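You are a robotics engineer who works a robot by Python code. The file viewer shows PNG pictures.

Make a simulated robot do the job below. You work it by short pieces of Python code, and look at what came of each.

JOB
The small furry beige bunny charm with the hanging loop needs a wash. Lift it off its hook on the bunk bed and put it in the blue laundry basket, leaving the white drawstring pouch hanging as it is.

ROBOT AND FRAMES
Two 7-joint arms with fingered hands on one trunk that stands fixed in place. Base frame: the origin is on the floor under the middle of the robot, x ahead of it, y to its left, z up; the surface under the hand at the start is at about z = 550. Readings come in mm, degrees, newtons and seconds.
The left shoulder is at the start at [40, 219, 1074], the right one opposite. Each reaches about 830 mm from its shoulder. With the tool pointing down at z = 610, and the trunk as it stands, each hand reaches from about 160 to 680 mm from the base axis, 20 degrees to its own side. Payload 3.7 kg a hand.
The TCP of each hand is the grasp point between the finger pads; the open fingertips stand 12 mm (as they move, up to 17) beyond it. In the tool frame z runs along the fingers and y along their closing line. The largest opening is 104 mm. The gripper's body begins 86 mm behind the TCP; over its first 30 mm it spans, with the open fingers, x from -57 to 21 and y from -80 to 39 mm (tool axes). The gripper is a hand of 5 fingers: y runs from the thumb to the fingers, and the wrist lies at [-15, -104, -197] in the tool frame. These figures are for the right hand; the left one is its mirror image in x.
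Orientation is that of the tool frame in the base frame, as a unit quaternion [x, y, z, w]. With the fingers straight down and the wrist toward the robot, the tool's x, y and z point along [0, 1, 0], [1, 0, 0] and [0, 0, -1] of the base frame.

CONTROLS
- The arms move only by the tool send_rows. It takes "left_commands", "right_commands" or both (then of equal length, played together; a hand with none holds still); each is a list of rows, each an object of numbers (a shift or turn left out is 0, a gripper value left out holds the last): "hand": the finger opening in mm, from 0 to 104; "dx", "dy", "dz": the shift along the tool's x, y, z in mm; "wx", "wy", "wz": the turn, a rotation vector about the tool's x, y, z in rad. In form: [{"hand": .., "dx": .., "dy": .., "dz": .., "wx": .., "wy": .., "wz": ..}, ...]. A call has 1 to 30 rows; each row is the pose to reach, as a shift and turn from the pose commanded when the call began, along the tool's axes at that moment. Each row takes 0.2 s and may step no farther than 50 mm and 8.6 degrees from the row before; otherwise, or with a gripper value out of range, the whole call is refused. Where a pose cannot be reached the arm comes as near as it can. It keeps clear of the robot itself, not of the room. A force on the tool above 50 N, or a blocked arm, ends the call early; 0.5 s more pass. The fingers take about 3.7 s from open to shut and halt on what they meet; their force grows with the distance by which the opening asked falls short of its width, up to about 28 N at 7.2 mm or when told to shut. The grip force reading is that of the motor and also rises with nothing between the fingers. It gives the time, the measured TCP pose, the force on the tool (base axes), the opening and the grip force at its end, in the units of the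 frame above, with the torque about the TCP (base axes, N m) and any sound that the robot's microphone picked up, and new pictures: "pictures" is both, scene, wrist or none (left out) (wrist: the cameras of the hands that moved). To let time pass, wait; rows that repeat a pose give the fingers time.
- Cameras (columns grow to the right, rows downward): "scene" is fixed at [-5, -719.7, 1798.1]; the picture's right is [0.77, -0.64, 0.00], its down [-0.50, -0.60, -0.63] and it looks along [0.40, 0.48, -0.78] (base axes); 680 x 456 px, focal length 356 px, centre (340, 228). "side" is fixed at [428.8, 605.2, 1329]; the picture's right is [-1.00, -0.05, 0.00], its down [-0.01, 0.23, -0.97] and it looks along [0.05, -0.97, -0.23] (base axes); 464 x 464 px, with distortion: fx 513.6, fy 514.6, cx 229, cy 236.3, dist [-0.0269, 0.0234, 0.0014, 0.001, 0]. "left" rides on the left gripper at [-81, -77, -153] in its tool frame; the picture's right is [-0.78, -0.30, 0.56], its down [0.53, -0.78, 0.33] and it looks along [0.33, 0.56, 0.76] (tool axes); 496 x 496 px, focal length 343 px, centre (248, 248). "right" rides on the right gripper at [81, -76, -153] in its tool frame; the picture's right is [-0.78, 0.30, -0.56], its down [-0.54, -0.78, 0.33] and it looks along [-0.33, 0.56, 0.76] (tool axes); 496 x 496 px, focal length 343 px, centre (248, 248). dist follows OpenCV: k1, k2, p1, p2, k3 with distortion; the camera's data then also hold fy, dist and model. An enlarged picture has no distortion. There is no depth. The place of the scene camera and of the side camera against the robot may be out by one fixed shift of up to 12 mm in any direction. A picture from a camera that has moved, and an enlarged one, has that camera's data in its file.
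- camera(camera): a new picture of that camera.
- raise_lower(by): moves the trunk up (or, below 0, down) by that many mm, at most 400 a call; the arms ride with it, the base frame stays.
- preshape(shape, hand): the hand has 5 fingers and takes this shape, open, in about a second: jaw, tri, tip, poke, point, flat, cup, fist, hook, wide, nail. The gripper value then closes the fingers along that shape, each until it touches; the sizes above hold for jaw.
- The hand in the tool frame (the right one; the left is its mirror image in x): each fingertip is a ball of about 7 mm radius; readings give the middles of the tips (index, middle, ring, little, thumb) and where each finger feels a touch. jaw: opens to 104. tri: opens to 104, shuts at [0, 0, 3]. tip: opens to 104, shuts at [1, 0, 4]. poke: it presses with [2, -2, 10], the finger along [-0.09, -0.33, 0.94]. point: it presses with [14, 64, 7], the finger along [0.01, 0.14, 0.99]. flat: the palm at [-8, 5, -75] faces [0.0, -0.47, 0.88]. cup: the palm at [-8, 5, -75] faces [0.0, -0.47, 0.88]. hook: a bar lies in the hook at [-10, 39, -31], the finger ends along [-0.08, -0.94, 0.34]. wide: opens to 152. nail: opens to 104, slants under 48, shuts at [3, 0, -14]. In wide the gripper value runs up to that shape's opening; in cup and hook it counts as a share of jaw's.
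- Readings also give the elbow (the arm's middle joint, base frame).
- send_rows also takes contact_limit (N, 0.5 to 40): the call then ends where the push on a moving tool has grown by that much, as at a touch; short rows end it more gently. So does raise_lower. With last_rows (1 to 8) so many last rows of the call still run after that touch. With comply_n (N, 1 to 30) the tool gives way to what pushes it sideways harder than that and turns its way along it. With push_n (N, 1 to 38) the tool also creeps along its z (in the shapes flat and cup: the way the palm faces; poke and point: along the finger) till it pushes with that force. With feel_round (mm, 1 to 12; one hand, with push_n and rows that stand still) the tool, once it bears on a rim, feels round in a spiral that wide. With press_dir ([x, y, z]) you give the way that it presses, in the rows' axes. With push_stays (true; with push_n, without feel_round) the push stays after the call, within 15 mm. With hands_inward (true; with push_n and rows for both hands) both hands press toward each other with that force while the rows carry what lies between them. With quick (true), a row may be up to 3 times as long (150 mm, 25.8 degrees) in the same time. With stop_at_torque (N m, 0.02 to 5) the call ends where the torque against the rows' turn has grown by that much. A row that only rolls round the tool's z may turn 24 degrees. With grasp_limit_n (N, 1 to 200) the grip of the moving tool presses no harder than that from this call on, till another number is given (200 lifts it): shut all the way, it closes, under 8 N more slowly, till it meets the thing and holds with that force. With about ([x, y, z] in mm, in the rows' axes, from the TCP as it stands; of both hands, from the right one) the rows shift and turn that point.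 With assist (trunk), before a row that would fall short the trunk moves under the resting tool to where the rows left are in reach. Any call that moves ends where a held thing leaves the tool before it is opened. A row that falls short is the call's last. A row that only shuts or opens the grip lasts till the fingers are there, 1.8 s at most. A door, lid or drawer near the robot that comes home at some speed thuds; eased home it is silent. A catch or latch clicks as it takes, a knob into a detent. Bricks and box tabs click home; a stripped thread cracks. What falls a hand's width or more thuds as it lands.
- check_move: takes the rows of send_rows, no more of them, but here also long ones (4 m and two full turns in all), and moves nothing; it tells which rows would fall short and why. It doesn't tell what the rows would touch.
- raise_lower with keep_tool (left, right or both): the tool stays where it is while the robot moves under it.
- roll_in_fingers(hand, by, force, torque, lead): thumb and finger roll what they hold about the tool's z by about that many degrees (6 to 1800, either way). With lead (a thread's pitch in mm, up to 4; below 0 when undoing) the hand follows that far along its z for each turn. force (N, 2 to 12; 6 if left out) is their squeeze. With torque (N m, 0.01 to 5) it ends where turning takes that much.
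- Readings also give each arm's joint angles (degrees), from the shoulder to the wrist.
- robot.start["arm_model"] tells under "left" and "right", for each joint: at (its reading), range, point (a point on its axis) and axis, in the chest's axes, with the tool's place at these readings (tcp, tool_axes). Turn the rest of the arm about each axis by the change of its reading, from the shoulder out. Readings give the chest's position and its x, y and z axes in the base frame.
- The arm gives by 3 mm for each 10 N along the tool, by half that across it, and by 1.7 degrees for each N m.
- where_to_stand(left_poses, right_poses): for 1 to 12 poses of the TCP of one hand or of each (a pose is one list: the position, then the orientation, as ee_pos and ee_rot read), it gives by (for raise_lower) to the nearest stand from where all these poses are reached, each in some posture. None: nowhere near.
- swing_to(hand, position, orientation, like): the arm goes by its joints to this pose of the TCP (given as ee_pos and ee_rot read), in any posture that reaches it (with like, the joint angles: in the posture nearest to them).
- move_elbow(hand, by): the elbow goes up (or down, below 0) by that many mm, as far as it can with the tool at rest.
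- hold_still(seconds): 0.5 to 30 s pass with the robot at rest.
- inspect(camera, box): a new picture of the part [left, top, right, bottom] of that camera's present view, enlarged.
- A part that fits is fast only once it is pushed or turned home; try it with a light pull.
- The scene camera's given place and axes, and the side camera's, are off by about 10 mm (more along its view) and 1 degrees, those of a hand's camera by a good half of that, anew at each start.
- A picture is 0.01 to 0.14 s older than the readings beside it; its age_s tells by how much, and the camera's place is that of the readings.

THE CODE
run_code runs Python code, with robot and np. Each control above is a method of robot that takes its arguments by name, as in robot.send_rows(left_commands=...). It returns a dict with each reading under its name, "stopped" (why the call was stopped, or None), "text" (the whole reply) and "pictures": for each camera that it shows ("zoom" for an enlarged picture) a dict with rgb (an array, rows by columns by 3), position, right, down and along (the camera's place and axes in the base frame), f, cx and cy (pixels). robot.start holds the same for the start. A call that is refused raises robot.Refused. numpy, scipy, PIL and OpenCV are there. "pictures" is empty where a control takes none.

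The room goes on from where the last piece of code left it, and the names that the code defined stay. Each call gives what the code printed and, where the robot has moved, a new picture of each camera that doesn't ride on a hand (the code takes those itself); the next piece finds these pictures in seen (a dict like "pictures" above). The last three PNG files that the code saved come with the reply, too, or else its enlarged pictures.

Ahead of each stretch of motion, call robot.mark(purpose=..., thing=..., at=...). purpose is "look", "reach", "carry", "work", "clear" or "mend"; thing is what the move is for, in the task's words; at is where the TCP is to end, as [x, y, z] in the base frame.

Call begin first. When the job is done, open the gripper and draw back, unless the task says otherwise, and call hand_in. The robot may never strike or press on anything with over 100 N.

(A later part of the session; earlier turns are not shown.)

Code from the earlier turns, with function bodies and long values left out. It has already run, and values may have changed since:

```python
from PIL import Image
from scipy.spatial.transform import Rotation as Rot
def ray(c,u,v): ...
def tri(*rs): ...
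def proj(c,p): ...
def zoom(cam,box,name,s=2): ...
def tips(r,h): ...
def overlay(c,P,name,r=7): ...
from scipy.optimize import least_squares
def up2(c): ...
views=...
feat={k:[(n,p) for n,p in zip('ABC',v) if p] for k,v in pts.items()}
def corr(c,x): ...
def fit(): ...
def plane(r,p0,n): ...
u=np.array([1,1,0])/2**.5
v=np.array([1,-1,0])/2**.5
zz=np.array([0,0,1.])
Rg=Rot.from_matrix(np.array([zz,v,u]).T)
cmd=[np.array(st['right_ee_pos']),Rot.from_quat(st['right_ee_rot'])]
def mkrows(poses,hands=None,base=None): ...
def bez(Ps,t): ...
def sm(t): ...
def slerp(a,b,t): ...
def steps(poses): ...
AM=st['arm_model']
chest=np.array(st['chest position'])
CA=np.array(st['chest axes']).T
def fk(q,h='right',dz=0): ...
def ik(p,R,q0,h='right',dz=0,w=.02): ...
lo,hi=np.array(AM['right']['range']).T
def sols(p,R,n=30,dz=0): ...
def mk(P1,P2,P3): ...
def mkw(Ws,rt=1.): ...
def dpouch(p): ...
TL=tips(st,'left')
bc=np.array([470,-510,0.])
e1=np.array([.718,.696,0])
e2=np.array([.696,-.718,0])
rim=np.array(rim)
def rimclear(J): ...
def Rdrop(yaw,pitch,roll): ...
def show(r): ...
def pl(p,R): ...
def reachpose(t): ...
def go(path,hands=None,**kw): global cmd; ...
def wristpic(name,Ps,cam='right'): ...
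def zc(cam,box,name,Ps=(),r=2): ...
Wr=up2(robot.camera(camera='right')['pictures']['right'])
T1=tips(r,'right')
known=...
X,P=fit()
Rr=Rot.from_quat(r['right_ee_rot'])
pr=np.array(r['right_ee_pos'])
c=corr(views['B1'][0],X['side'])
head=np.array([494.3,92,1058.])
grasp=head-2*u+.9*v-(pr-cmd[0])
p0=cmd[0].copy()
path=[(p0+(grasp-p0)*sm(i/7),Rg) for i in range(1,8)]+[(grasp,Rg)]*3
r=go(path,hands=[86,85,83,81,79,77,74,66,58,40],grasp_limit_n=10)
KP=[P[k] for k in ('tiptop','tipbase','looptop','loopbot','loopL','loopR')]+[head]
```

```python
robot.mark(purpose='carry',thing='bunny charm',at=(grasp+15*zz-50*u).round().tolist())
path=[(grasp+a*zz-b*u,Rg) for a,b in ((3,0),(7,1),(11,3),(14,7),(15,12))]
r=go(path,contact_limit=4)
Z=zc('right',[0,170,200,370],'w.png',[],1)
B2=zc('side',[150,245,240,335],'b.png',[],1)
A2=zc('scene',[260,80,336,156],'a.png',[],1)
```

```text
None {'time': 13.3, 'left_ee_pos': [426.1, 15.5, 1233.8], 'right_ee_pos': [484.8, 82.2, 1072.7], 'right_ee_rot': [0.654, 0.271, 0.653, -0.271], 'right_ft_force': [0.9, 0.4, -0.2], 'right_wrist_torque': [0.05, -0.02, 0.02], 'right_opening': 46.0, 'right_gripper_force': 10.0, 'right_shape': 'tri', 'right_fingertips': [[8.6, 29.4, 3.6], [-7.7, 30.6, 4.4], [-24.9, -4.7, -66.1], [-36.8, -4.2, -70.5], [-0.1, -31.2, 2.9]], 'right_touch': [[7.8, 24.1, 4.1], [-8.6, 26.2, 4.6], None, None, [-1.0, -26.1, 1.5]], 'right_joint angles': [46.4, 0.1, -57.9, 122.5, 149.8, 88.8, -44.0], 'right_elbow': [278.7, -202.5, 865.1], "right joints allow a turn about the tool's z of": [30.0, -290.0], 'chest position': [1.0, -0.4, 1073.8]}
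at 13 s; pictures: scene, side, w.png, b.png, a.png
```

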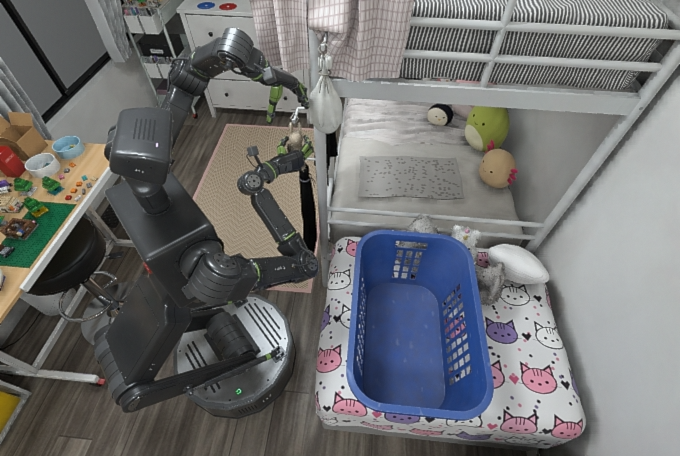

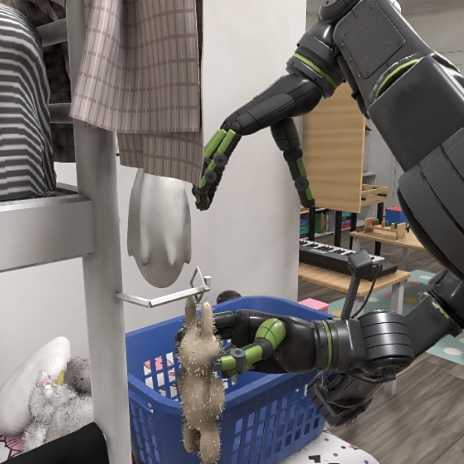

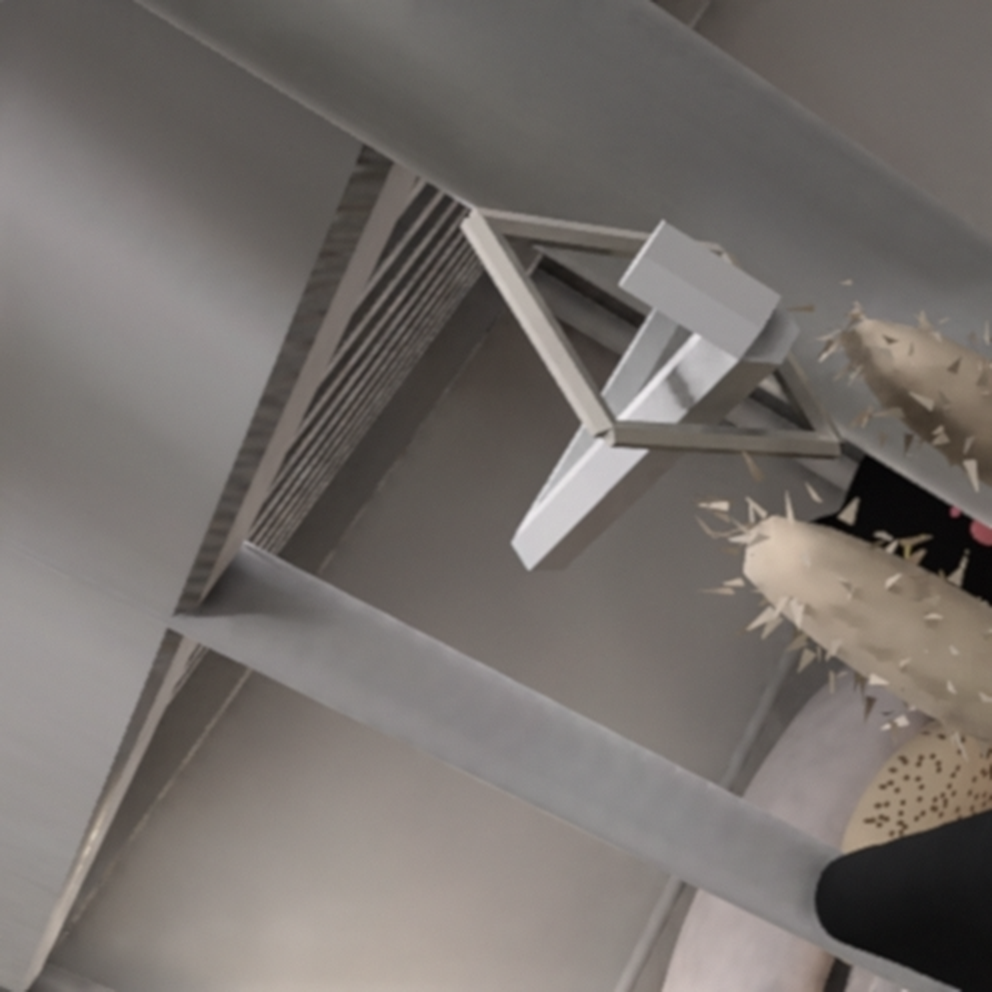

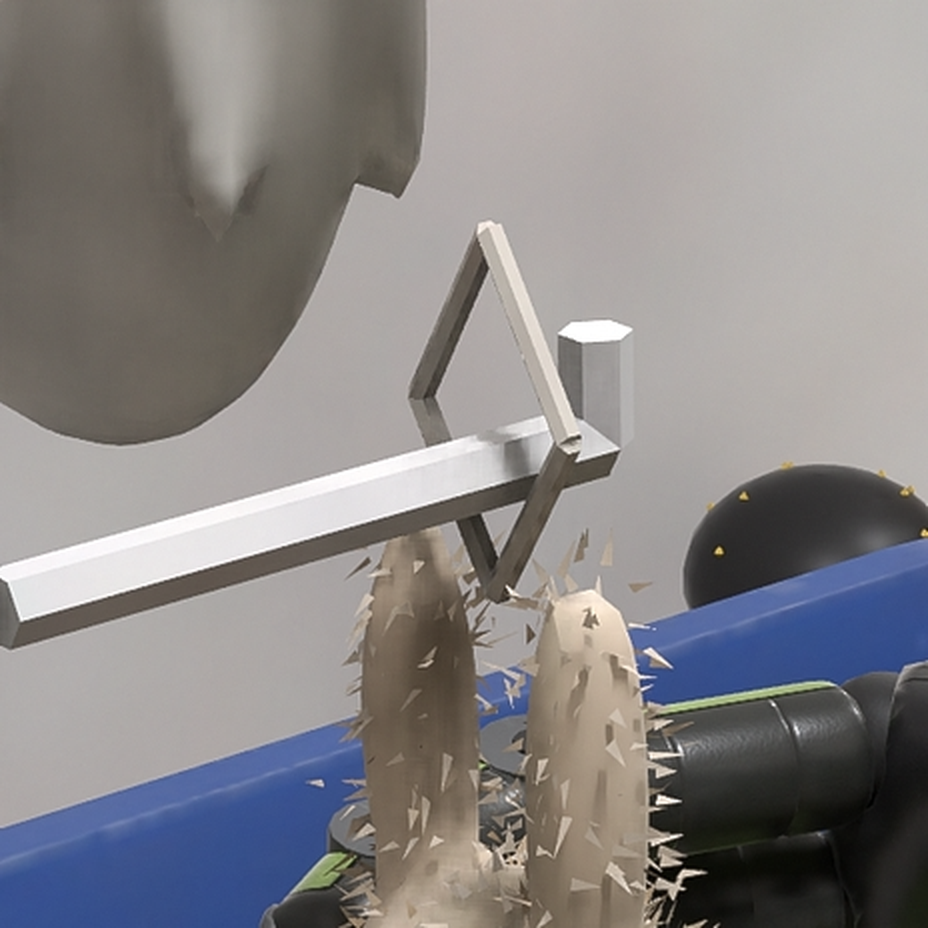

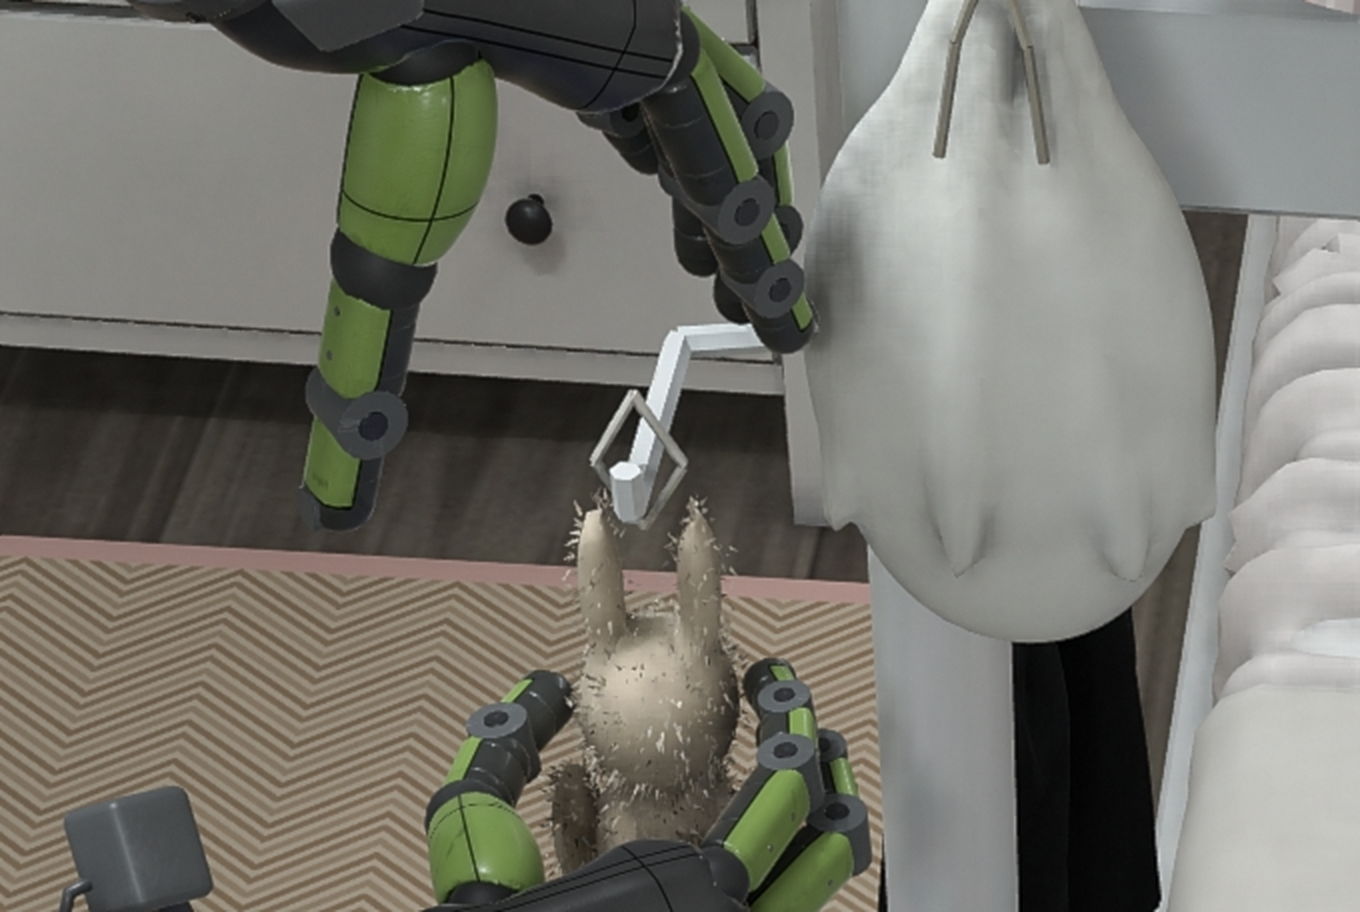

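```python
lp={'top':((636,395),(488,229),(472,216)),'bot':((643,527),(496,594),(836,447)),'L':((593,461),(570,444),(606,432)),'R':((684,463),(421,398),(716,252)),'tip':((626,469),(595,331),(640,255))}
Q={}
for k,(a,b,c) in lp.items():
    Q[k],e=tri(ray(A2,*a),ray(B2,*b));d=Q[k]-P['tipbase'];d3=tri(ray(A2,*a),ray(B2,*b),ray(Z,*c))[0]-P['tipbase']
    print(k,Q[k],e,np.round([d@u,d@v,d[2]],1),np.round([d3@u,d3@v,d3[2]],1))
```

```text
top [ 487.4   82.1 1170.6] [0.1, 0.1] [13.2  1.6 26. ] [13.9  1.3 25.2]
bot [ 486.7   83.8 1131.3] [0.4, 0.4] [ 13.9  -0.1 -13.3] [ 13.8   0.1 -14. ]
L [ 478.2   91.1 1150.5] [0.2, 0.2] [ 13.1 -11.2   5.9] [ 13.2 -11.2   5.2]
R [ 495.6   76.1 1150.3] [0.1, 0.1] [14.8 11.7  5.7] [14.7 11.9  5.2]
tip [ 477.4   74.3 1157.4] [0.0, 0.0] [ 0.6  0.1 12.8] [ 1.1 -0.2 11.8]
at 13 s; pictures: none, as the robot has not moved
```

```python
path=[(grasp+14.7*zz-.4*v-b*u,Rg) for b in (17,22,27,32,37,42,47,52)]
r=go(path,contact_limit=4)
Z=zc('right',[0,100,396,496],'w.png',[],1)
B2=zc('side',[130,245,349,464],'b.png',[],1)
A2=zc('scene',[250,85,350,185],'a.png',[],1)
```

```text
None {'time': 15.4, 'left_ee_pos': [426.1, 15.3, 1233.8], 'right_ee_pos': [457.5, 54.4, 1073.1], 'right_ee_rot': [0.654, 0.271, 0.653, -0.271], 'right_ft_force': [0.6, 0.3, 0.0], 'right_wrist_torque': [-0.03, 0.0, -0.01], 'right_opening': 41.8, 'right_gripper_force': 4.6, 'right_shape': 'tri', 'right_fingertips': [[7.3, 26.1, 4.0], [-9.2, 27.9, 4.0], [-24.9, -4.7, -66.1], [-36.8, -4.2, -70.5], [-0.9, -28.8, 3.3]], 'right_touch': [[8.2, 21.1, 3.9], [-10.3, 22.7, 4.4], None, None, [-1.3, -22.3, 1.5]], 'right_joint angles': [44.0, 3.3, -57.9, 131.1, 149.4, 92.7, -46.5], 'right_elbow': [267.9, -220.6, 852.3], "right joints allow a turn about the tool's z of": [40.0, -310.0], 'chest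 position': [0.9, -0.6, 1073.8]}
at 15 s; pictures: scene, side, w.png, b.png, a.png
```

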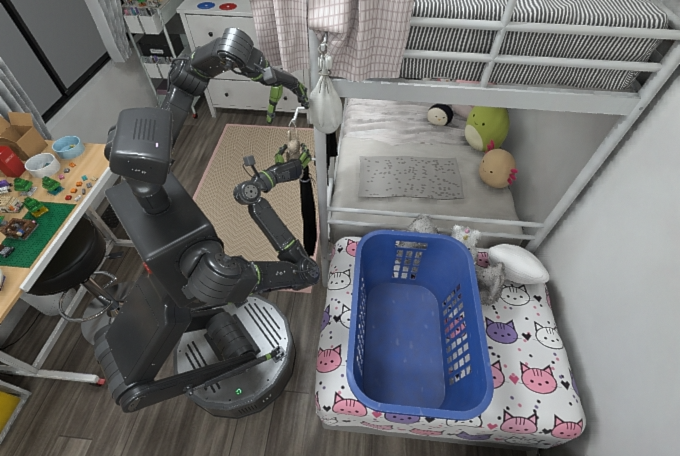

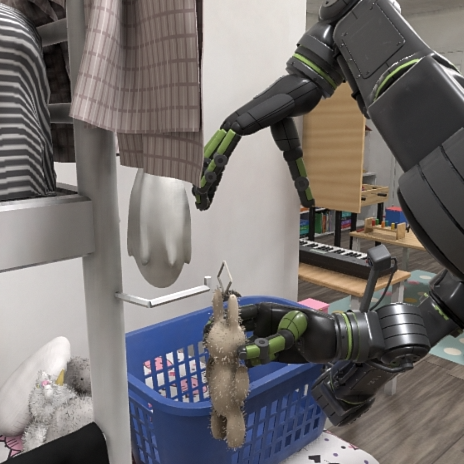

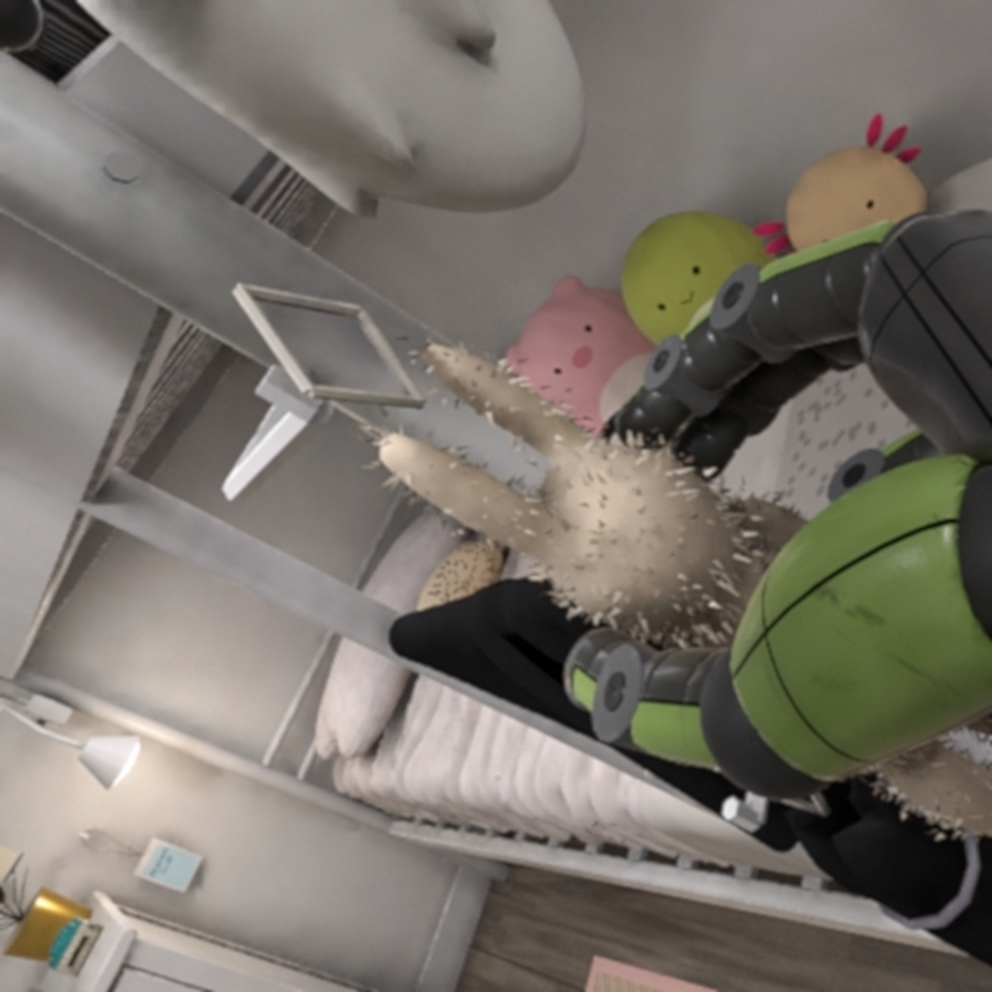

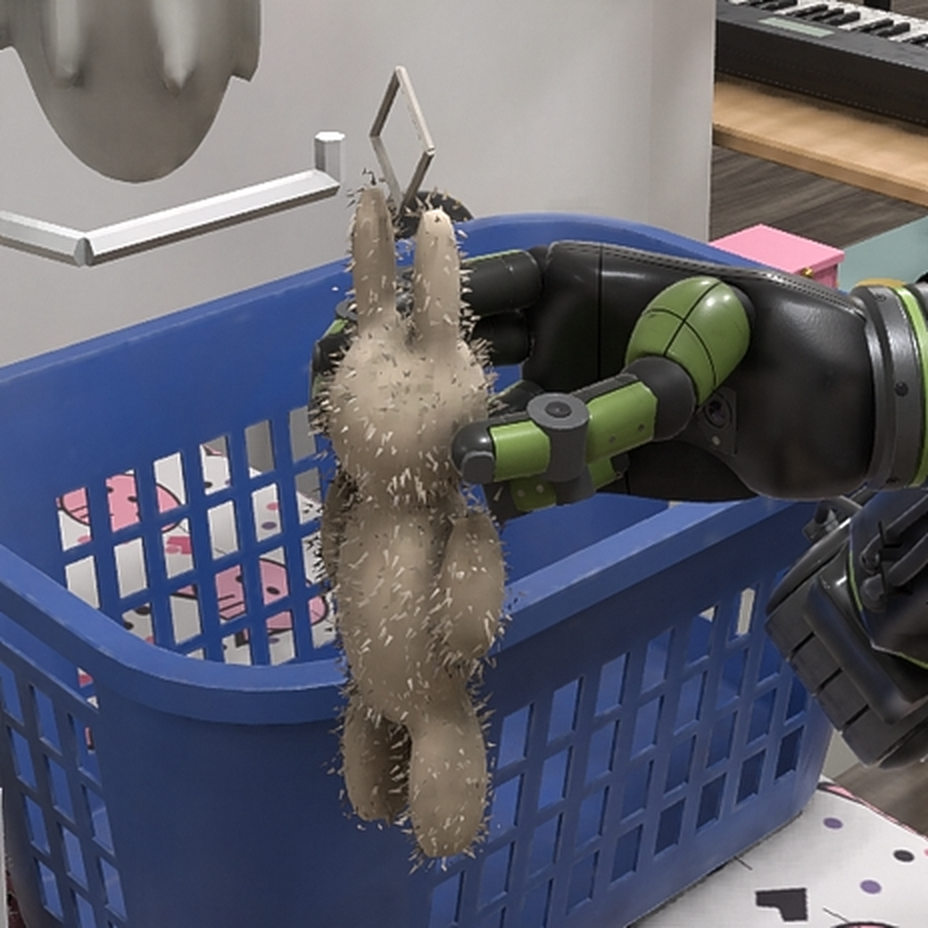

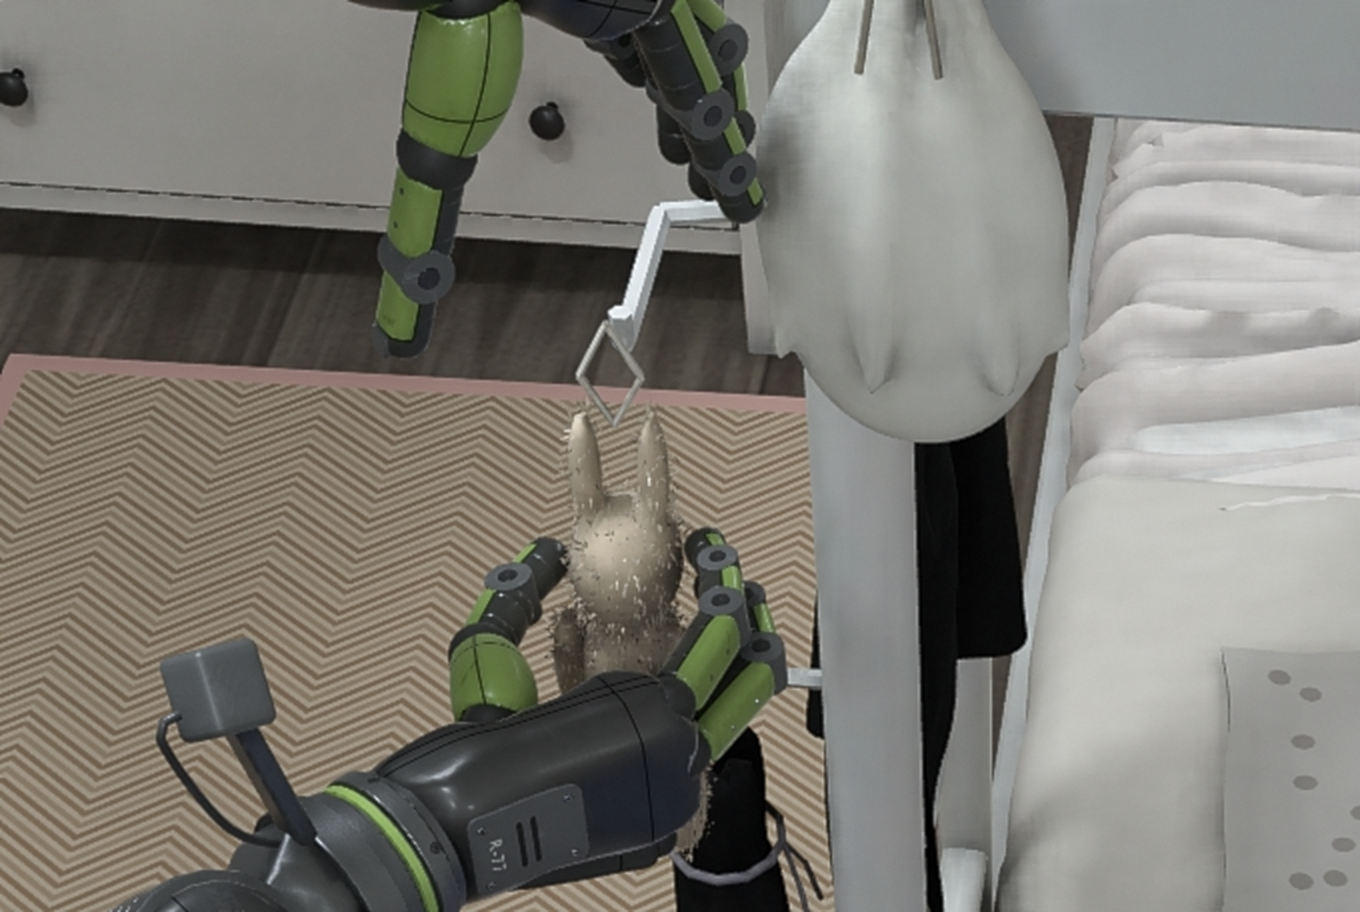

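```python
print('lower hook',tri(ray(Z,733,810),(P['tiptop'],zz)),plane(ray(A2,820,680),[571,107,0],u))
Jc=corr(views['J'][0],X['scene']);Rc=corr(views['R2'][0],X['right']);Kc=corr(views['K'][0],X['side'])
def bco(p):d=p-bc;return np.round([d@e1,d@e2,p[2]])
for z in (810,820,830):
    print(z,[bco(plane(ray(Jc,*p),z*zz,zz)) for p in [(620,72),(367,400),(640,848),(925,430)]],[bco(plane(ray(Rc,*p),z*zz,zz)) for p in [(320,357)]],[bco(plane(ray(Kc,*p),z*zz,zz)) for p in [(150,394),(400,316)]])
qc=np.array(r['right_joint angles'])
BP=np.array([[98,0,3],[78,17,3],[78,-17,3],[60,25,3],[60,-25,3],[0,0,25],[-50,48,3],[-50,-48,3],[-70,0,28],[-145,25,3],[-145,-25,3],[-130,20,18],[-130,-20,18]])
HC=np.array([[8,42,3],[8,52,-30],[18,45,-75],[-50,35,-85],[0,-42,2],[10,-50,-50],[100,-76,-153],[81,-96,-153],[0,-30,-120]])
def track(path,q):
    out=[]
    for p,R in path:
        q,e=ik(p,R,q);out.append((q,e))
    return out
def report(path,q,every=1):
    for i,((p,R),(q,e)) in enumerate(zip(path,track(path,q))):
        if i%every and i<len(path)-1:continue
        Jn=fk(q)[2];Wp=p+R.apply(np.vstack([BP,HC]))
        print(p.round(),q.round(),round(e),'el',Jn[3].round(),'wr',Jn[5].round(),'pouch',round(min(map(dpouch,Wp))),'arm-rim',round(rimclear(Jn)),'hand-rim',round(np.linalg.norm(Wp[:,None]-rim[None],axis=2).min()),'x',R.apply([1,0,0]).round(1))
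for yaw,pitch,roll in ((0,10,25),(25,10,20),(40,15,15)):
    RT=Rdrop(yaw,pitch,roll);pT=bc+30*e1-0*e2+605*zz
    qT,e=ik(pT,RT,np.array([70,55,-120,50,140,-30,10.]))
    qA,e2_=ik(pT+[0,40,290],RT,qT+[0,20,20,30,0,-20,0])
    print(yaw,pitch,roll,qT.round(),e,qA.round(),e2_)
    path=[fk(bez([qc,qA,qA,qT],t))[:2] for t in np.linspace(0,1,41)[1:]]
    print(steps(path));report(path,qc,3)
```

```text
06.7 927.7]
810 [array([298.,  -6., 810.]), array([ -19., -187.,  810.]), array([-284.,   -1.,  810.]), array([  4., 202., 810.])] [array([296.,  -8., 810.])] [array([ 90., 217., 810.]), array([-146.,  219.,  810.])]
820 [array([290.,  -8., 820.]), array([ -24., -187.,  820.]), array([-287.,   -3.,  820.]), array([ -1., 198., 820.])] [array([290., -14., 820.])] [array([103., 196., 820.]), array([-128.,  199.,  820.])]
830 [array([282., -10., 830.]), array([ -29., -187.,  830.]), array([-289.,   -5.,  830.]), array([ -6., 194., 830.])] [array([285., -19., 830.])] [array([116., 176., 830.]), array([-111.,  178.,  830.])]
0 10 25 [  80.   52. -138.   53.  129.  -29.   32.] 0.017055883122254506 [ 112.   71. -112.   83.   93.  -75.   57.] 0.010927178845633633
(np.float64(42.078557282846305), np.float64(13.36740163904653))
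[ 462.   69. 1107.] [ 47.   7. -60. 128. 144.  79. -41.] 0 el [ 277. -240.  863.] wr [ 262.  -11. 1045.] pouch 32 arm-rim 154 hand-rim 289 x [-0.2 -0.   1. ]
[ 455.  114. 1128.] [ 53.  18. -63. 118. 136.  40. -29.] 0 el [ 291. -301.  897.] wr [ 332.  -36. 1018.] pouch 44 arm-rim 125 hand-rim 351 x [-0.6  0.   0.8]
[ 472.  108. 1065.] [ 64.  31. -70. 110. 141.  13. -25.] 0 el [ 296. -365.  955.] wr [ 398.  -96. 1013.] pouch 33 arm-rim 149 hand-rim 303 x [-0.7  0.1  0.7]
[514.  38. 988.] [ 85.  42. -93. 103. 150.  -2. -18.] 0 el [ 287. -417. 1053.] wr [ 446. -172. 1024.] pouch 56 arm-rim 225 hand-rim 174 x [-0.6  0.4  0.7]
[550. -67. 931.] [ 107.   46. -121.   97.  151.  -11.   -6.] 0 el [ 266. -434. 1132.] wr [ 473. -247. 1039.] pouch 123 arm-rim 227 hand-rim 40 x [-0.4  0.6  0.7]
[ 564. -175.  894.] [ 120.   45. -141.   91.  150.  -19.    6.] 0 el [ 248. -435. 1177.] wr [ 483. -315. 1049.] pouch 165 arm-rim 242 hand-rim 19 x [-0.1  0.8  0.6]
[ 560. -264.  868.] [ 123.   48. -147.   87.  137.  -29.   23.] 0 el [ 233. -449. 1178.] wr [ 485. -371. 1050.] pouch 221 arm-rim 255 hand-rim 49 x [0.2 0.9 0.5]
[ 547. -331.  843.] [ 121.   52. -147.   82.  128.  -38.   34.] 0 el [ 221. -464. 1164.] wr [ 483. -414. 1041.] pouch 277 arm-rim 260 hand-rim 58 x [0.4 0.8 0.4]
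[ 532. -377.  817.] [ 118.   55. -147.   78.  125.  -43.   38.] 0 el [ 217. -472. 1151.] wr [ 481. -447. 1024.] pouch 326 arm-rim 257 hand-rim 63 x [0.5 0.8 0.3]
[ 520. -408.  787.] [ 114.   55. -147.   74.  125.  -44.   39.] 0 el [ 219. -474. 1135.] wr [ 478. -471.  997.] pouch 368 arm-rim 245 hand-rim 79 x [0.6 0.7 0.3]
[ 512. -429.  751.] [ 108.   55. -147.   70.  127.  -43.   38.] 0 el [ 226. -473. 1117.] wr [ 475. -489.  963.] pouch 406 arm-rim 226 hand-rim 106 x [0.7 0.7 0.2]
[ 506. -446.  708.] [ 100.   54. -145.   65.  130.  -40.   36.] 0 el [ 234. -470. 1092.] wr [ 470. -501.  922.] pouch 442 arm-rim 200 hand-rim 140 x [0.7 0.7 0.2]
[ 500. -464.  658.] [  91.   53. -143.   59.  132.  -35.   33.] 0 el [ 241. -465. 1062.] wr [ 461. -511.  874.] pouch 480 arm-rim 170 hand-rim 161 x [0.7 0.7 0.2]
[ 492. -489.  605.] [  81.   51. -141.   53.  133.  -28.   30.] 0 el [ 245. -458. 1027.] wr [ 446. -519.  822.] pouch 523 arm-rim 135 hand-rim 161 x [0.7 0.7 0.2]
25 10 20 [  74.   54. -124.   50.  130.  -31.   -0.] 0.0012750766918836346 [102.  72. -99.  82.  93. -73.  31.] 0.01153101887359297
(np.float64(40.553424814308116), np.float64(12.745974322551826))
[ 466.   64. 1104.] [ 47.   8. -60. 127. 145.  80. -42.] 0 el [ 277. -244.  864.] wr [ 265.  -13. 1045.] pouch 28 arm-rim 152 hand-rim 279 x [-0.2  0.   1. ]
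[ 473.   97. 1128.] [ 54.  20. -63. 118. 135.  43. -32.] 0 el [ 291. -309.  902.] wr [ 338.  -44. 1019.] pouch 24 arm-rim 124 hand-rim 337 x [-0.6  0.1  0.8]
[ 493.   90. 1073.] [ 62.  31. -67. 109. 135.  15. -28.] 0 el [ 291. -369.  948.] wr [ 404. -106. 1014.] pouch 14 arm-rim 143 hand-rim 290 x [-0.7  0.2  0.6]
[532.  25. 999.] [ 79.  43. -84. 102. 141.  -2. -25.] 0 el [ 280. -421. 1027.] wr [ 450. -182. 1023.] pouch 40 arm-rim 216 hand-rim 183 x [-0.7  0.4  0.6]
[563. -76. 940.] [  97.   49. -107.   96.  139.  -13.  -14.] 0 el [ 260. -448. 1096.] wr [ 475. -257. 1037.] pouch 125 arm-rim 225 hand-rim 75 x [-0.6  0.6  0.5]
[ 573. -179.  900.] [ 109.   52. -123.   90.  134.  -23.   -3.] 0 el [ 239. -460. 1131.] wr [ 485. -324. 1046.] pouch 184 arm-rim 241 hand-rim 18 x [-0.4  0.8  0.5]
[ 566. -267.  871.] [ 115.   54. -133.   86.  130.  -31.    4.] 0 el [ 224. -469. 1144.] wr [ 486. -380. 1047.] pouch 231 arm-rim 255 hand-rim 43 x [-0.2  0.9  0.4]
[ 551. -333.  846.] [ 117.   56. -139.   81.  129.  -37.    9.] 0 el [ 215. -475. 1145.] wr [ 484. -424. 1039.] pouch 277 arm-rim 262 hand-rim 63 x [0.  0.9 0.4]
[ 536. -378.  820.] [ 115.   57. -142.   77.  129.  -41.   10.] 0 el [ 212. -478. 1138.] wr [ 481. -457. 1022.] pouch 318 arm-rim 259 hand-rim 76 x [0.1 0.9 0.3]
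[ 523. -408.  789.] [ 111.   57. -143.   72.  130.  -43.    9.] 0 el [ 215. -479. 1125.] wr [ 478. -481.  996.] pouch 354 arm-rim 247 hand-rim 92 x [0.2 0.9 0.3]
[ 514. -428.  753.] [ 105.   57. -142.   68.  133.  -42.    7.] 0 el [ 221. -478. 1107.] wr [ 475. -498.  962.] pouch 389 arm-rim 227 hand-rim 110 x [0.3 0.9 0.3]
[ 508. -444.  710.] [  97.   56. -140.   63.  136.  -39.    4.] 0 el [ 228. -475. 1082.] wr [ 470. -510.  920.] pouch 424 arm-rim 201 hand-rim 127 x [0.3 0.9 0.3]
[ 502. -463.  660.] [  88.   55. -137.   57.  139.  -35.   -1.] 0 el [ 234. -470. 1052.] wr [ 461. -520.  872.] pouch 464 arm-rim 169 hand-rim 136 x [0.3 0.9 0.2]
[ 492. -489.  605.] [  78.   52. -134.   50.  141.  -28.   -5.] 0 el [ 237. -462. 1017.] wr [ 445. -529.  820.] pouch 512 arm-rim 133 hand-rim 129 x [0.3 0.9 0.2]
40 15 15 [  64.   55. -108.   43.  141.  -37.  -31.] 0.017847591309666663 [ 90.  75. -84.  79.  99. -71.  11.] 0.014646962758443382
(np.float64(37.94407489221397), np.float64(11.659740390363028))
[ 472.   58. 1098.] [ 47.   8. -59. 127. 145.  80. -43.] 0 el [ 277. -247.  864.] wr [ 268.  -16. 1044.] pouch 25 arm-rim 150 hand-rim 268 x [-0.2  0.   1. ]
[ 497.   74. 1120.] [ 53.  21. -62. 117. 136.  46. -34.] 0 el [ 288. -318.  901.] wr [ 347.  -54. 1016.] pouch -6 arm-rim 121 hand-rim 306 x [-0.6  0.2  0.8]
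[ 524.   60. 1075.] [ 59.  33. -64. 108. 133.  18. -30.] 0 el [ 282. -376.  940.] wr [ 412. -122. 1009.] pouch -5 arm-rim 136 hand-rim 266 x [-0.7  0.3  0.6]
[ 558.   -3. 1008.] [ 71.  44. -74. 101. 136.  -1. -28.] 0 el [ 268. -427.  999.] wr [ 456. -202. 1016.] pouch 45 arm-rim 188 hand-rim 182 x [-0.7  0.5  0.5]
[581. -97. 950.] [ 84.  53. -90.  94. 134. -14. -20.] 0 el [ 247. -459. 1053.] wr [ 478. -280. 1027.] pouch 126 arm-rim 216 hand-rim 89 x [-0.6  0.6  0.5]
[ 585. -195.  907.] [  93.   58. -101.   88.  128.  -26.  -12.] 0 el [ 225. -477. 1078.] wr [ 486. -349. 1035.] pouch 196 arm-rim 236 hand-rim 22 x [-0.5  0.8  0.4]
[ 573. -277.  876.] [  96.   62. -106.   83.  124.  -36.   -7.] 0 el [ 207. -489. 1087.] wr [ 484. -406. 1036.] pouch 261 arm-rim 251 hand-rim 50 x [-0.3  0.9  0.4]
[ 556. -339.  849.] [  97.   64. -109.   78.  123.  -44.   -6.] 0 el [ 196. -496. 1087.] wr [ 480. -451. 1028.] pouch 305 arm-rim 253 hand-rim 70 x [-0.2  0.9  0.4]
[ 538. -382.  823.] [  96.   65. -111.   73.  123.  -48.   -6.] 0 el [ 191. -499. 1082.] wr [ 475. -484. 1011.] pouch 343 arm-rim 246 hand-rim 81 x [-0.1  0.9  0.4]
[ 525. -411.  793.] [  93.   65. -112.   68.  126.  -50.   -8.] 0 el [ 191. -499. 1073.] wr [ 471. -509.  986.] pouch 376 arm-rim 232 hand-rim 84 x [-0.   0.9  0.4]
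[ 516. -430.  757.] [  87.   64. -112.   63.  129.  -49.  -12.] 0 el [ 196. -496. 1059.] wr [ 468. -527.  952.] pouch 407 arm-rim 212 hand-rim 95 x [0.  0.9 0.4]
[ 510. -445.  713.] [  80.   62. -111.   57.  133.  -47.  -18.] 0 el [ 203. -490. 1039.] wr [ 462. -539.  911.] pouch 440 arm-rim 186 hand-rim 120 x [0.  0.9 0.4]
[ 503. -463.  662.] [  72.   59. -109.   51.  137.  -43.  -24.] 0 el [ 209. -481. 1013.] wr [ 452. -548.  862.] pouch 479 arm-rim 154 hand-rim 131 x [0.1 0.9 0.3]
[ 492. -489.  605.] [  64.   55. -107.   43.  140.  -38.  -30.] 0 el [ 213. -470.  982.] wr [ 436. -555.  811.] pouch 526 arm-rim 118 hand-rim 122 x [0.1 1.  0.3]
at 15 s; pictures: none, as the robot has not moved
```

```python
import time
print('lower hook',tri(ray(Z,733,810),(P['tiptop'],zz)))
bc=np.array([473,-514,0.])
rim=np.array([bc+a*e1+b*e2+820*zz for a in np.linspace(-280,280,29) for b in (-183,183)]+[bc+a*e1+b*e2+820*zz for b in np.linspace(-183,183,19) for a in (-280,280)])
m_=AM['right'];PT=np.array(m_['point']);AX=np.array(m_['axis']);AX/=np.linalg.norm(AX,axis=1)[:,None];AT=np.array(m_['at'])
KK=[np.array([[0,-a[2],a[1]],[a[2],0,-a[0]],[-a[1],a[0],0]]) for a in AX]
def fkb(Q):
    n=len(Q);R=np.tile(CA,(n,1,1));t=np.tile(chest,(n,1));Js=[];As=[]
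    for i in range(7):
        Js.append(R@PT[i]+t);As.append(R@AX[i]);th=np.radians(Q[:,i]-AT[i])[:,None,None]
        Ri=np.eye(3)+np.sin(th)*KK[i]+(1-np.cos(th))*(KK[i]@KK[i])
        t=np.einsum('nij,nj->ni',R,PT[i]-Ri@PT[i])+t;R=R@Ri
    return R@np.array(m_['tcp'])+t,R@np.array(m_['tool_axes']).T,np.stack(Js,1),np.stack(As,1)
from scipy.special import comb
def Bm(n,t):return np.array([comb(n,k)*t**k*(1-t)**(n-k) for k in range(n+1)]).T
nC=7;tt=np.linspace(0,1,41);BM=Bm(nC,tt);ALL=np.vstack([BP,HC])
hookP=np.array([P['tiptop'],P['tipbase'],P['tipbase']+30*u,P['bend']]);hookP=np.vstack([hookP,hookP-[0,0,220]])
pos=lambda x:np.maximum(x,0)
pA=bc+30*e1+900*zz
def cost(x):
    Q=BM@np.vstack([qc,x.reshape(nC,7)]);p,R,Js,As=fkb(Q)
    Wp=p[:,None]+np.einsum('nij,kj->nki',R,ALL)
    c=np.stack([np.full(Wp.shape[:2],545.),np.full(Wp.shape[:2],-2.),np.clip(Wp[...,2],1165,1400)],-1)
    dp=(np.linalg.norm(Wp-c,axis=2)-50).min(1)
    dr=np.linalg.norm(Wp[:,:,None]-rim[None,None,::2],axis=3).min((1,2))
    dh=np.linalg.norm(Wp[:,:,None]-hookP[None,None],axis=3).min((1,2))
    dl=np.linalg.norm(Wp[:,:,None]-TL[None,None],axis=3).min((1,2))
    Jac=np.concatenate([np.cross(As,p[:,None]-Js)/300,As],2).transpose(0,2,1)
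    ns=np.linalg.svd(Jac)[2][:,-1];ns*=np.sign(ns[:,2:3]-ns[:,0:1]+1e-9)
    dQ=np.diff(Q,axis=0)
    return np.concatenate([.25*dQ.ravel(),.15*np.diff(p,axis=0).ravel(),25*np.diff(R,axis=0).ravel(),.5*np.diff(p,2,axis=0).ravel(),
      1.5*pos(np.minimum(58,25+tt*300)-dp),pos(85-dr),1.5*pos(np.minimum(60,25+tt*400)-dh),pos(55-dl),pos(Q-hi+7).ravel(),pos(lo+7-Q).ravel(),
      4*(ns[:-1]*dQ).sum(1),p[-1]-pA,60*(R[-1]-RT.as_matrix()).ravel(),.5*(p[-1]-p[-2])[:2],[.1*pos(1090-Js[-1,3,2])]])
res={}
for yaw,pitch,roll in ((10,10,22),(30,10,18)):
    RT=Rdrop(yaw,pitch,roll)
    qA,_=ik(pA,RT,np.array([70,80,-70,80,100,-70,10.]))
    t0=time.time();s=least_squares(cost,np.linspace(qc,qA,nC+1)[1:].ravel(),max_nfev=40)
    Cq=np.vstack([qc,s.x.reshape(nC,7)]);res[yaw]=Cq;print(yaw,s.cost,time.time()-t0,Cq[-1].round())
    path=[fk(q)[:2] for q in (BM@Cq)[1:]];path+=[(path[-1][0]-zz*d,path[-1][1]) for d in np.linspace(0,300,9)[1:]]
    print(steps(path));report(path,qc,3)
```

```text
lower hook (array([ 468.3,   88.6, 1006.4]), [17.3, 17.3])
10 474.37981328309195 2.9865779876708984 [ 76.  72. -63.  76.  81. -83.  38.]
(np.float64(37.5), np.float64(6.222672639836905))
[ 436.   42. 1069.] [ 44.   4. -62. 134. 144.  99. -51.] 0 el [ 268. -222.  853.] wr [ 219.  -13. 1053.] pouch 54 arm-rim 172 hand-rim 243 x [-0.   0.1  1. ]
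[ 411.   45. 1068.] [ 45.  -1. -66. 135. 138. 107. -54.] 0 el [ 268. -197.  854.] wr [ 192.    2. 1056.] pouch 77 arm-rim 191 hand-rim 254 x [-0.   0.1  1. ]
[ 407.   47. 1054.] [ 43.  -1. -70. 134. 133. 107. -51.] 0 el [ 259. -194.  845.] wr [ 187.   13. 1040.] pouch 85 arm-rim 197 hand-rim 255 x [-0.   0.1  1. ]
[ 409.   22. 1029.] [ 40.   8. -75. 134. 126. 102. -43.] 0 el [ 247. -245.  834.] wr [190.  -5. 993.] pouch 95 arm-rim 168 hand-rim 218 x [-0.1  0.1  1. ]
[ 409.  -14. 1014.] [ 40.  25. -80. 137. 119.  90. -32.] 0 el [ 231. -337.  849.] wr [203. -60. 941.] pouch 113 arm-rim 116 hand-rim 168 x [-0.3  0.2  0.9]
[ 412.  -47. 1011.] [ 44.  46. -82. 138. 116.  70. -16.] 0 el [ 204. -434.  907.] wr [ 231. -142.  920.] pouch 125 arm-rim 107 hand-rim 135 x [-0.5  0.2  0.9]
[ 423.  -87. 1013.] [ 52.  66. -80. 137. 117.  46.   1.] 0 el [ 157. -501.  985.] wr [ 267. -231.  945.] pouch 125 arm-rim 171 hand-rim 109 x [-0.5  0.2  0.8]
[ 437. -145. 1026.] [ 60.  82. -74. 134. 121.  19.  16.] 0 el [  98. -530. 1046.] wr [ 290. -313. 1005.] pouch 133 arm-rim 205 hand-rim 88 x [-0.4  0.3  0.9]
[ 437. -208. 1042.] [ 66.  92. -67. 129. 125.  -6.  27.] 0 el [  48. -537. 1078.] wr [ 295. -378. 1070.] pouch 160 arm-rim 253 hand-rim 88 x [-0.2  0.4  0.9]
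[ 432. -267. 1039.] [ 68.  97. -61. 122. 123. -27.  33.] 0 el [  23. -536. 1091.] wr [ 294. -426. 1116.] pouch 195 arm-rim 290 hand-rim 95 x [-0.1  0.6  0.8]
[ 437. -330. 1007.] [ 67.  97. -57. 114. 115. -43.  36.] 0 el [  26. -536. 1091.] wr [ 308. -463. 1132.] pouch 241 arm-rim 291 hand-rim 100 x [0.1 0.7 0.7]
[ 456. -400.  959.] [ 66.  91. -56. 103. 103. -57.  38.] 0 el [  55. -537. 1079.] wr [ 341. -495. 1126.] pouch 310 arm-rim 274 hand-rim 127 x [0.3 0.8 0.5]
[ 482. -462.  922.] [ 68.  82. -57.  89.  90. -71.  41.] 0 el [ 101. -531. 1061.] wr [ 389. -520. 1118.] pouch 379 arm-rim 249 hand-rim 151 x [0.5 0.8 0.4]
[ 494. -493.  900.] [ 74.  72. -60.  76.  81. -84.  38.] 0 el [ 154. -515. 1051.] wr [ 441. -525. 1115.] pouch 386 arm-rim 235 hand-rim 141 x [0.6 0.8 0.2]
[ 494. -493.  788.] [ 61.  71. -64.  75.  81. -67.  38.] 0 el [ 148. -514. 1024.] wr [ 441. -525. 1002.] pouch 419 arm-rim 199 hand-rim 112 x [0.6 0.8 0.2]
[ 494. -493.  675.] [ 51.  65. -67.  65.  81. -53.  34.] 0 el [ 164. -498.  984.] wr [ 441. -525.  890.] pouch 475 arm-rim 133 hand-rim 141 x [0.6 0.8 0.2]
[ 494. -493.  600.] [ 46.  56. -67.  52.  84. -45.  27.] 0 el [ 184. -472.  946.] wr [ 441. -525.  815.] pouch 522 arm-rim 83 hand-rim 144 x [0.6 0.8 0.2]
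30 826.556018368336 3.2151479721069336 [ 88.  75. -80.  75.  93. -74.  16.]
(np.float64(37.5), np.float64(18.755866880897663))
[ 446.   47. 1082.] [ 48.   1. -61. 131. 144. 101. -54.] 0 el [ 281. -209.  867.] wr [ 228.   -1. 1067.] pouch 44 arm-rim 176 hand-rim 245 x [-0.   0.1  1. ]
[ 425.   25. 1087.] [ 47.   2. -61. 137. 143. 105. -55.] 0 el [ 278. -212.  863.] wr [ 207.  -19. 1073.] pouch 55 arm-rim 176 hand-rim 242 x [-0.   0.1  1. ]
[ 417.   15. 1071.] [ 42.   3. -63. 139. 138. 105. -49.] 0 el [ 259. -217.  844.] wr [ 197.  -22. 1054.] pouch 66 arm-rim 180 hand-rim 241 x [-0. -0.  1.]
[ 413.   11. 1048.] [ 40.   3. -71. 133. 123. 107. -44.] 0 el [ 249. -216.  834.] wr [ 192.    8. 1015.] pouch 83 arm-rim 188 hand-rim 224 x [-0.1  0.   1. ]
[ 409.    2. 1035.] [ 40.   6. -80. 125. 106. 107. -38.] 0 el [ 247. -231.  833.] wr [201.  31. 957.] pouch 108 arm-rim 178 hand-rim 195 x [-0.3  0.1  1. ]
[ 425.  -18. 1032.] [ 43.  15. -84. 118.  99. 102. -25.] 0 el [ 255. -282.  848.] wr [243.   6. 903.] pouch 108 arm-rim 138 hand-rim 162 x [-0.5  0.2  0.9]
[ 476.  -62. 1033.] [ 49.  31. -83. 117. 104.  89.  -7.] 0 el [ 254. -365.  890.] wr [306. -77. 889.] pouch 88 arm-rim 103 hand-rim 141 x [-0.6  0.2  0.8]
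[ 529. -131. 1046.] [ 55.  50. -79. 119. 119.  67.  13.] 0 el [ 221. -451.  953.] wr [ 348. -188.  927.] pouch 90 arm-rim 138 hand-rim 124 x [-0.5  0.   0.9]
[ 542. -197. 1061.] [ 62.  69. -75. 122. 137.  42.  26.] 0 el [ 160. -508. 1016.] wr [ 351. -287.  988.] pouch 142 arm-rim 180 hand-rim 101 x [-0.2 -0.1  1. ]
[ 526. -247. 1058.] [ 68.  83. -75. 122. 150.  18.  26.] 0 el [  98. -531. 1056.] wr [ 337. -363. 1031.] pouch 190 arm-rim 212 hand-rim 94 x [-0. -0.  1.]
[ 515. -308. 1031.] [ 72.  90. -77. 114. 152.  -1.  13.] 0 el [  58. -537. 1072.] wr [ 332. -435. 1045.] pouch 235 arm-rim 227 hand-rim 94 x [-0.   0.2  1. ]
[ 515. -395.  985.] [ 74.  93. -79. 101. 149. -17.  -9.] 0 el [  45. -537. 1076.] wr [ 336. -513. 1048.] pouch 297 arm-rim 238 hand-rim 156 x [-0.1  0.6  0.8]
[ 506. -473.  942.] [ 75.  90. -77.  86. 132. -37. -17.] 0 el [  60. -536. 1073.] wr [ 350. -576. 1065.] pouch 376 arm-rim 250 hand-rim 92 x [-0.1  0.9  0.5]
[ 494. -493.  900.] [ 88.  75. -80.  75.  93. -74.  16.] 0 el [ 142. -520. 1073.] wr [ 433. -540. 1110.] pouch 385 arm-rim 257 hand-rim 99 x [0.2 0.9 0.2]
[ 494. -493.  787.] [ 76.  74. -85.  73.  96. -56.  14.] 0 el [ 145. -518. 1048.] wr [ 433. -540.  997.] pouch 419 arm-rim 212 hand-rim 106 x [0.2 0.9 0.2]
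[ 494. -493.  675.] [ 63.  66. -87.  63. 102. -42.   6.] 0 el [ 169. -502. 1008.] wr [ 433. -540.  885.] pouch 475 arm-rim 144 hand-rim 124 x [0.2 0.9 0.2]
[ 494. -493.  600.] [ 54.  58. -85.  49. 109. -37.  -5.] 0 el [ 191. -476.  964.] wr [ 433. -540.  810.] pouch 522 arm-rim 93 hand-rim 121 x [0.2 0.9 0.2]
at 15 s; pictures: none, as the robot has not moved
```

```python
print('lower hook tip',plane(ray(Z,733,810),940*zz,zz))
hookP=np.vstack([hookP[:4],[[540,127,940],[540,120,880]]])
RT=Rdrop(10,10,22)
def cost2(x):
    Q=BM@np.vstack([qc,x.reshape(nC,7)]);p,R,Js,As=fkb(Q)
    return np.r_[cost(x),pos(232-Js[:,5,0]),pos(Q[:,5]-98),.2*np.diff(Js[:,5],axis=0).ravel(),pos(1040-p[:22,2])*.3]
x=res[10][1:].ravel()
for k in range(3):
    s=least_squares(cost2,x,max_nfev=80);x=s.x;print(s.cost)
Cq=np.vstack([qc,x.reshape(nC,7)])
td=np.linspace(0,1,201);pd_,Rd_,_,_=fkb(Bm(nC,td)@Cq);Rs=Rot.from_matrix(Rd_)
ds=np.hypot(np.linalg.norm(np.diff(pd_,axis=0),axis=1)/45,np.degrees((Rs[:-1].inv()*Rs[1:]).magnitude())/7);sd=np.r_[0,np.cumsum(ds)];sd/=sd[-1]
vel=np.minimum(1,np.minimum(np.arange(1,31)/4,np.arange(30,0,-1)/2.5));tk=np.interp(np.cumsum(vel)/vel.sum(),sd,td)
dp0=cmd[0]-pd_[0];dR0=(cmd[1]*Rs[0].inv()).as_rotvec()
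path=[]
for t in tk:
    p,R,_=fk((Bm(nC,np.array([t]))@Cq)[0]);path.append((p+dp0*(1-t),Rot.from_rotvec(dR0*(1-t))*R))
print(steps(path));report(path,qc,2)
print(robot.check_move(right_commands=mkrows(path))['text'])
print(robot.check_move(right_commands=mkrows(path[1:]+[(path[-1][0]-300*zz,path[-1][1])]))['text'])
```

```text
lower hook tip [530.1 146.8 940. ]
500.75808475348333
500.75808277624475
500.7580816280793
(np.float64(31.679390469899335), np.float64(5.403128242498565))
[ 455.   50. 1071.] [ 44.   5. -58. 132. 149.  91. -46.] 0 el [ 266. -229.  851.] wr [ 242.  -17. 1052.] pouch 37 arm-rim 169 hand-rim 255 x [-0.  0.  1.]
[ 448.   36. 1066.] [ 42.  12. -61. 134. 145.  85. -45.] 0 el [ 257. -266.  847.] wr [ 240.  -37. 1029.] pouch 45 arm-rim 147 hand-rim 234 x [-0.1  0.1  1. ]
[ 444.    8. 1058.] [ 40.  24. -62. 137. 140.  72. -40.] 0 el [ 236. -334.  852.] wr [248. -78. 995.] pouch 57 arm-rim 116 hand-rim 200 x [-0.3  0.1  0.9]
[ 451.  -35. 1053.] [ 39.  40. -59. 137. 140.  57. -33.] 0 el [ 207. -411.  883.] wr [ 269. -141.  979.] pouch 63 arm-rim 99 hand-rim 161 x [-0.4  0.2  0.9]
[ 463.  -94. 1051.] [ 39.  58. -54. 137. 143.  43. -24.] 0 el [ 164. -479.  939.] wr [ 287. -217.  989.] pouch 81 arm-rim 132 hand-rim 122 x [-0.4  0.3  0.9]
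[ 472. -156. 1049.] [ 38.  73. -48. 135. 146.  30. -14.] 0 el [ 115. -519.  999.] wr [ 295. -288. 1008.] pouch 113 arm-rim 189 hand-rim 95 x [-0.4  0.3  0.9]
[ 480. -211. 1040.] [ 36.  85. -44. 129. 142.  16.  -2.] 0 el [  77. -534. 1047.] wr [ 304. -350. 1027.] pouch 145 arm-rim 214 hand-rim 88 x [-0.3  0.4  0.9]
[ 488. -255. 1021.] [ 35.  90. -41. 122. 133.   2.  10.] 0 el [  61. -536. 1070.] wr [ 318. -399. 1042.] pouch 175 arm-rim 223 hand-rim 93 x [-0.2  0.5  0.8]
[ 497. -292.  998.] [ 36.  90. -39. 114. 126. -12.  17.] 0 el [  60. -536. 1072.] wr [ 335. -436. 1055.] pouch 205 arm-rim 237 hand-rim 102 x [-0.1  0.6  0.8]
[ 503. -328.  975.] [ 38.  88. -38. 107. 117. -26.  25.] 0 el [  66. -536. 1065.] wr [ 351. -464. 1067.] pouch 239 arm-rim 246 hand-rim 118 x [-0.   0.6  0.8]
[ 508. -364.  955.] [ 42.  85. -38. 100. 108. -40.  30.] 0 el [  78. -534. 1055.] wr [ 367. -486. 1078.] pouch 275 arm-rim 243 hand-rim 124 x [0.1 0.7 0.7]
[ 509. -399.  937.] [ 47.  82. -39.  95. 100. -53.  34.] 0 el [  93. -531. 1045.] wr [ 382. -501. 1090.] pouch 313 arm-rim 235 hand-rim 135 x [0.2 0.8 0.6]
[ 507. -433.  923.] [ 52.  78. -40.  89.  92. -65.  37.] 0 el [ 110. -527. 1039.] wr [ 397. -512. 1101.] pouch 352 arm-rim 227 hand-rim 147 x [0.3 0.8 0.5]
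[ 501. -465.  912.] [ 58.  75. -42.  84.  84. -76.  38.] 0 el [ 128. -522. 1035.] wr [ 412. -520. 1110.] pouch 374 arm-rim 221 hand-rim 141 x [0.5 0.8 0.4]
[ 495. -489.  902.] [ 63.  71. -45.  78.  77. -85.  38.] 0 el [ 150. -515. 1033.] wr [ 432. -524. 1114.] pouch 384 arm-rim 217 hand-rim 139 x [0.5 0.8 0.2]
[ 494. -492.  900.] [ 64.  70. -46.  77.  76. -87.  38.] 0 el [ 157. -512. 1033.] wr [ 438. -524. 1114.] pouch 385 arm-rim 216 hand-rim 141 x [0.6 0.8 0.2]
every row is in reach
right fingertips at the last pose, as now bent (base frame): [[518.0, -495.0, 890.0], [511.0, -510.0, 886.0], [489.0, -532.0, 959.0], [482.0, -543.0, 961.0], [469.0, -477.0, 909.0]]
every row is in reach
right fingertips at the last pose, as now bent (base frame): [[518.0, -495.0, 590.0], [510.0, -510.0, 586.0], [489.0, -532.0, 659.0], [482.0, -543.0, 661.0], [469.0, -477.0, 609.0]]
at 15 s; pictures: scene, side
```

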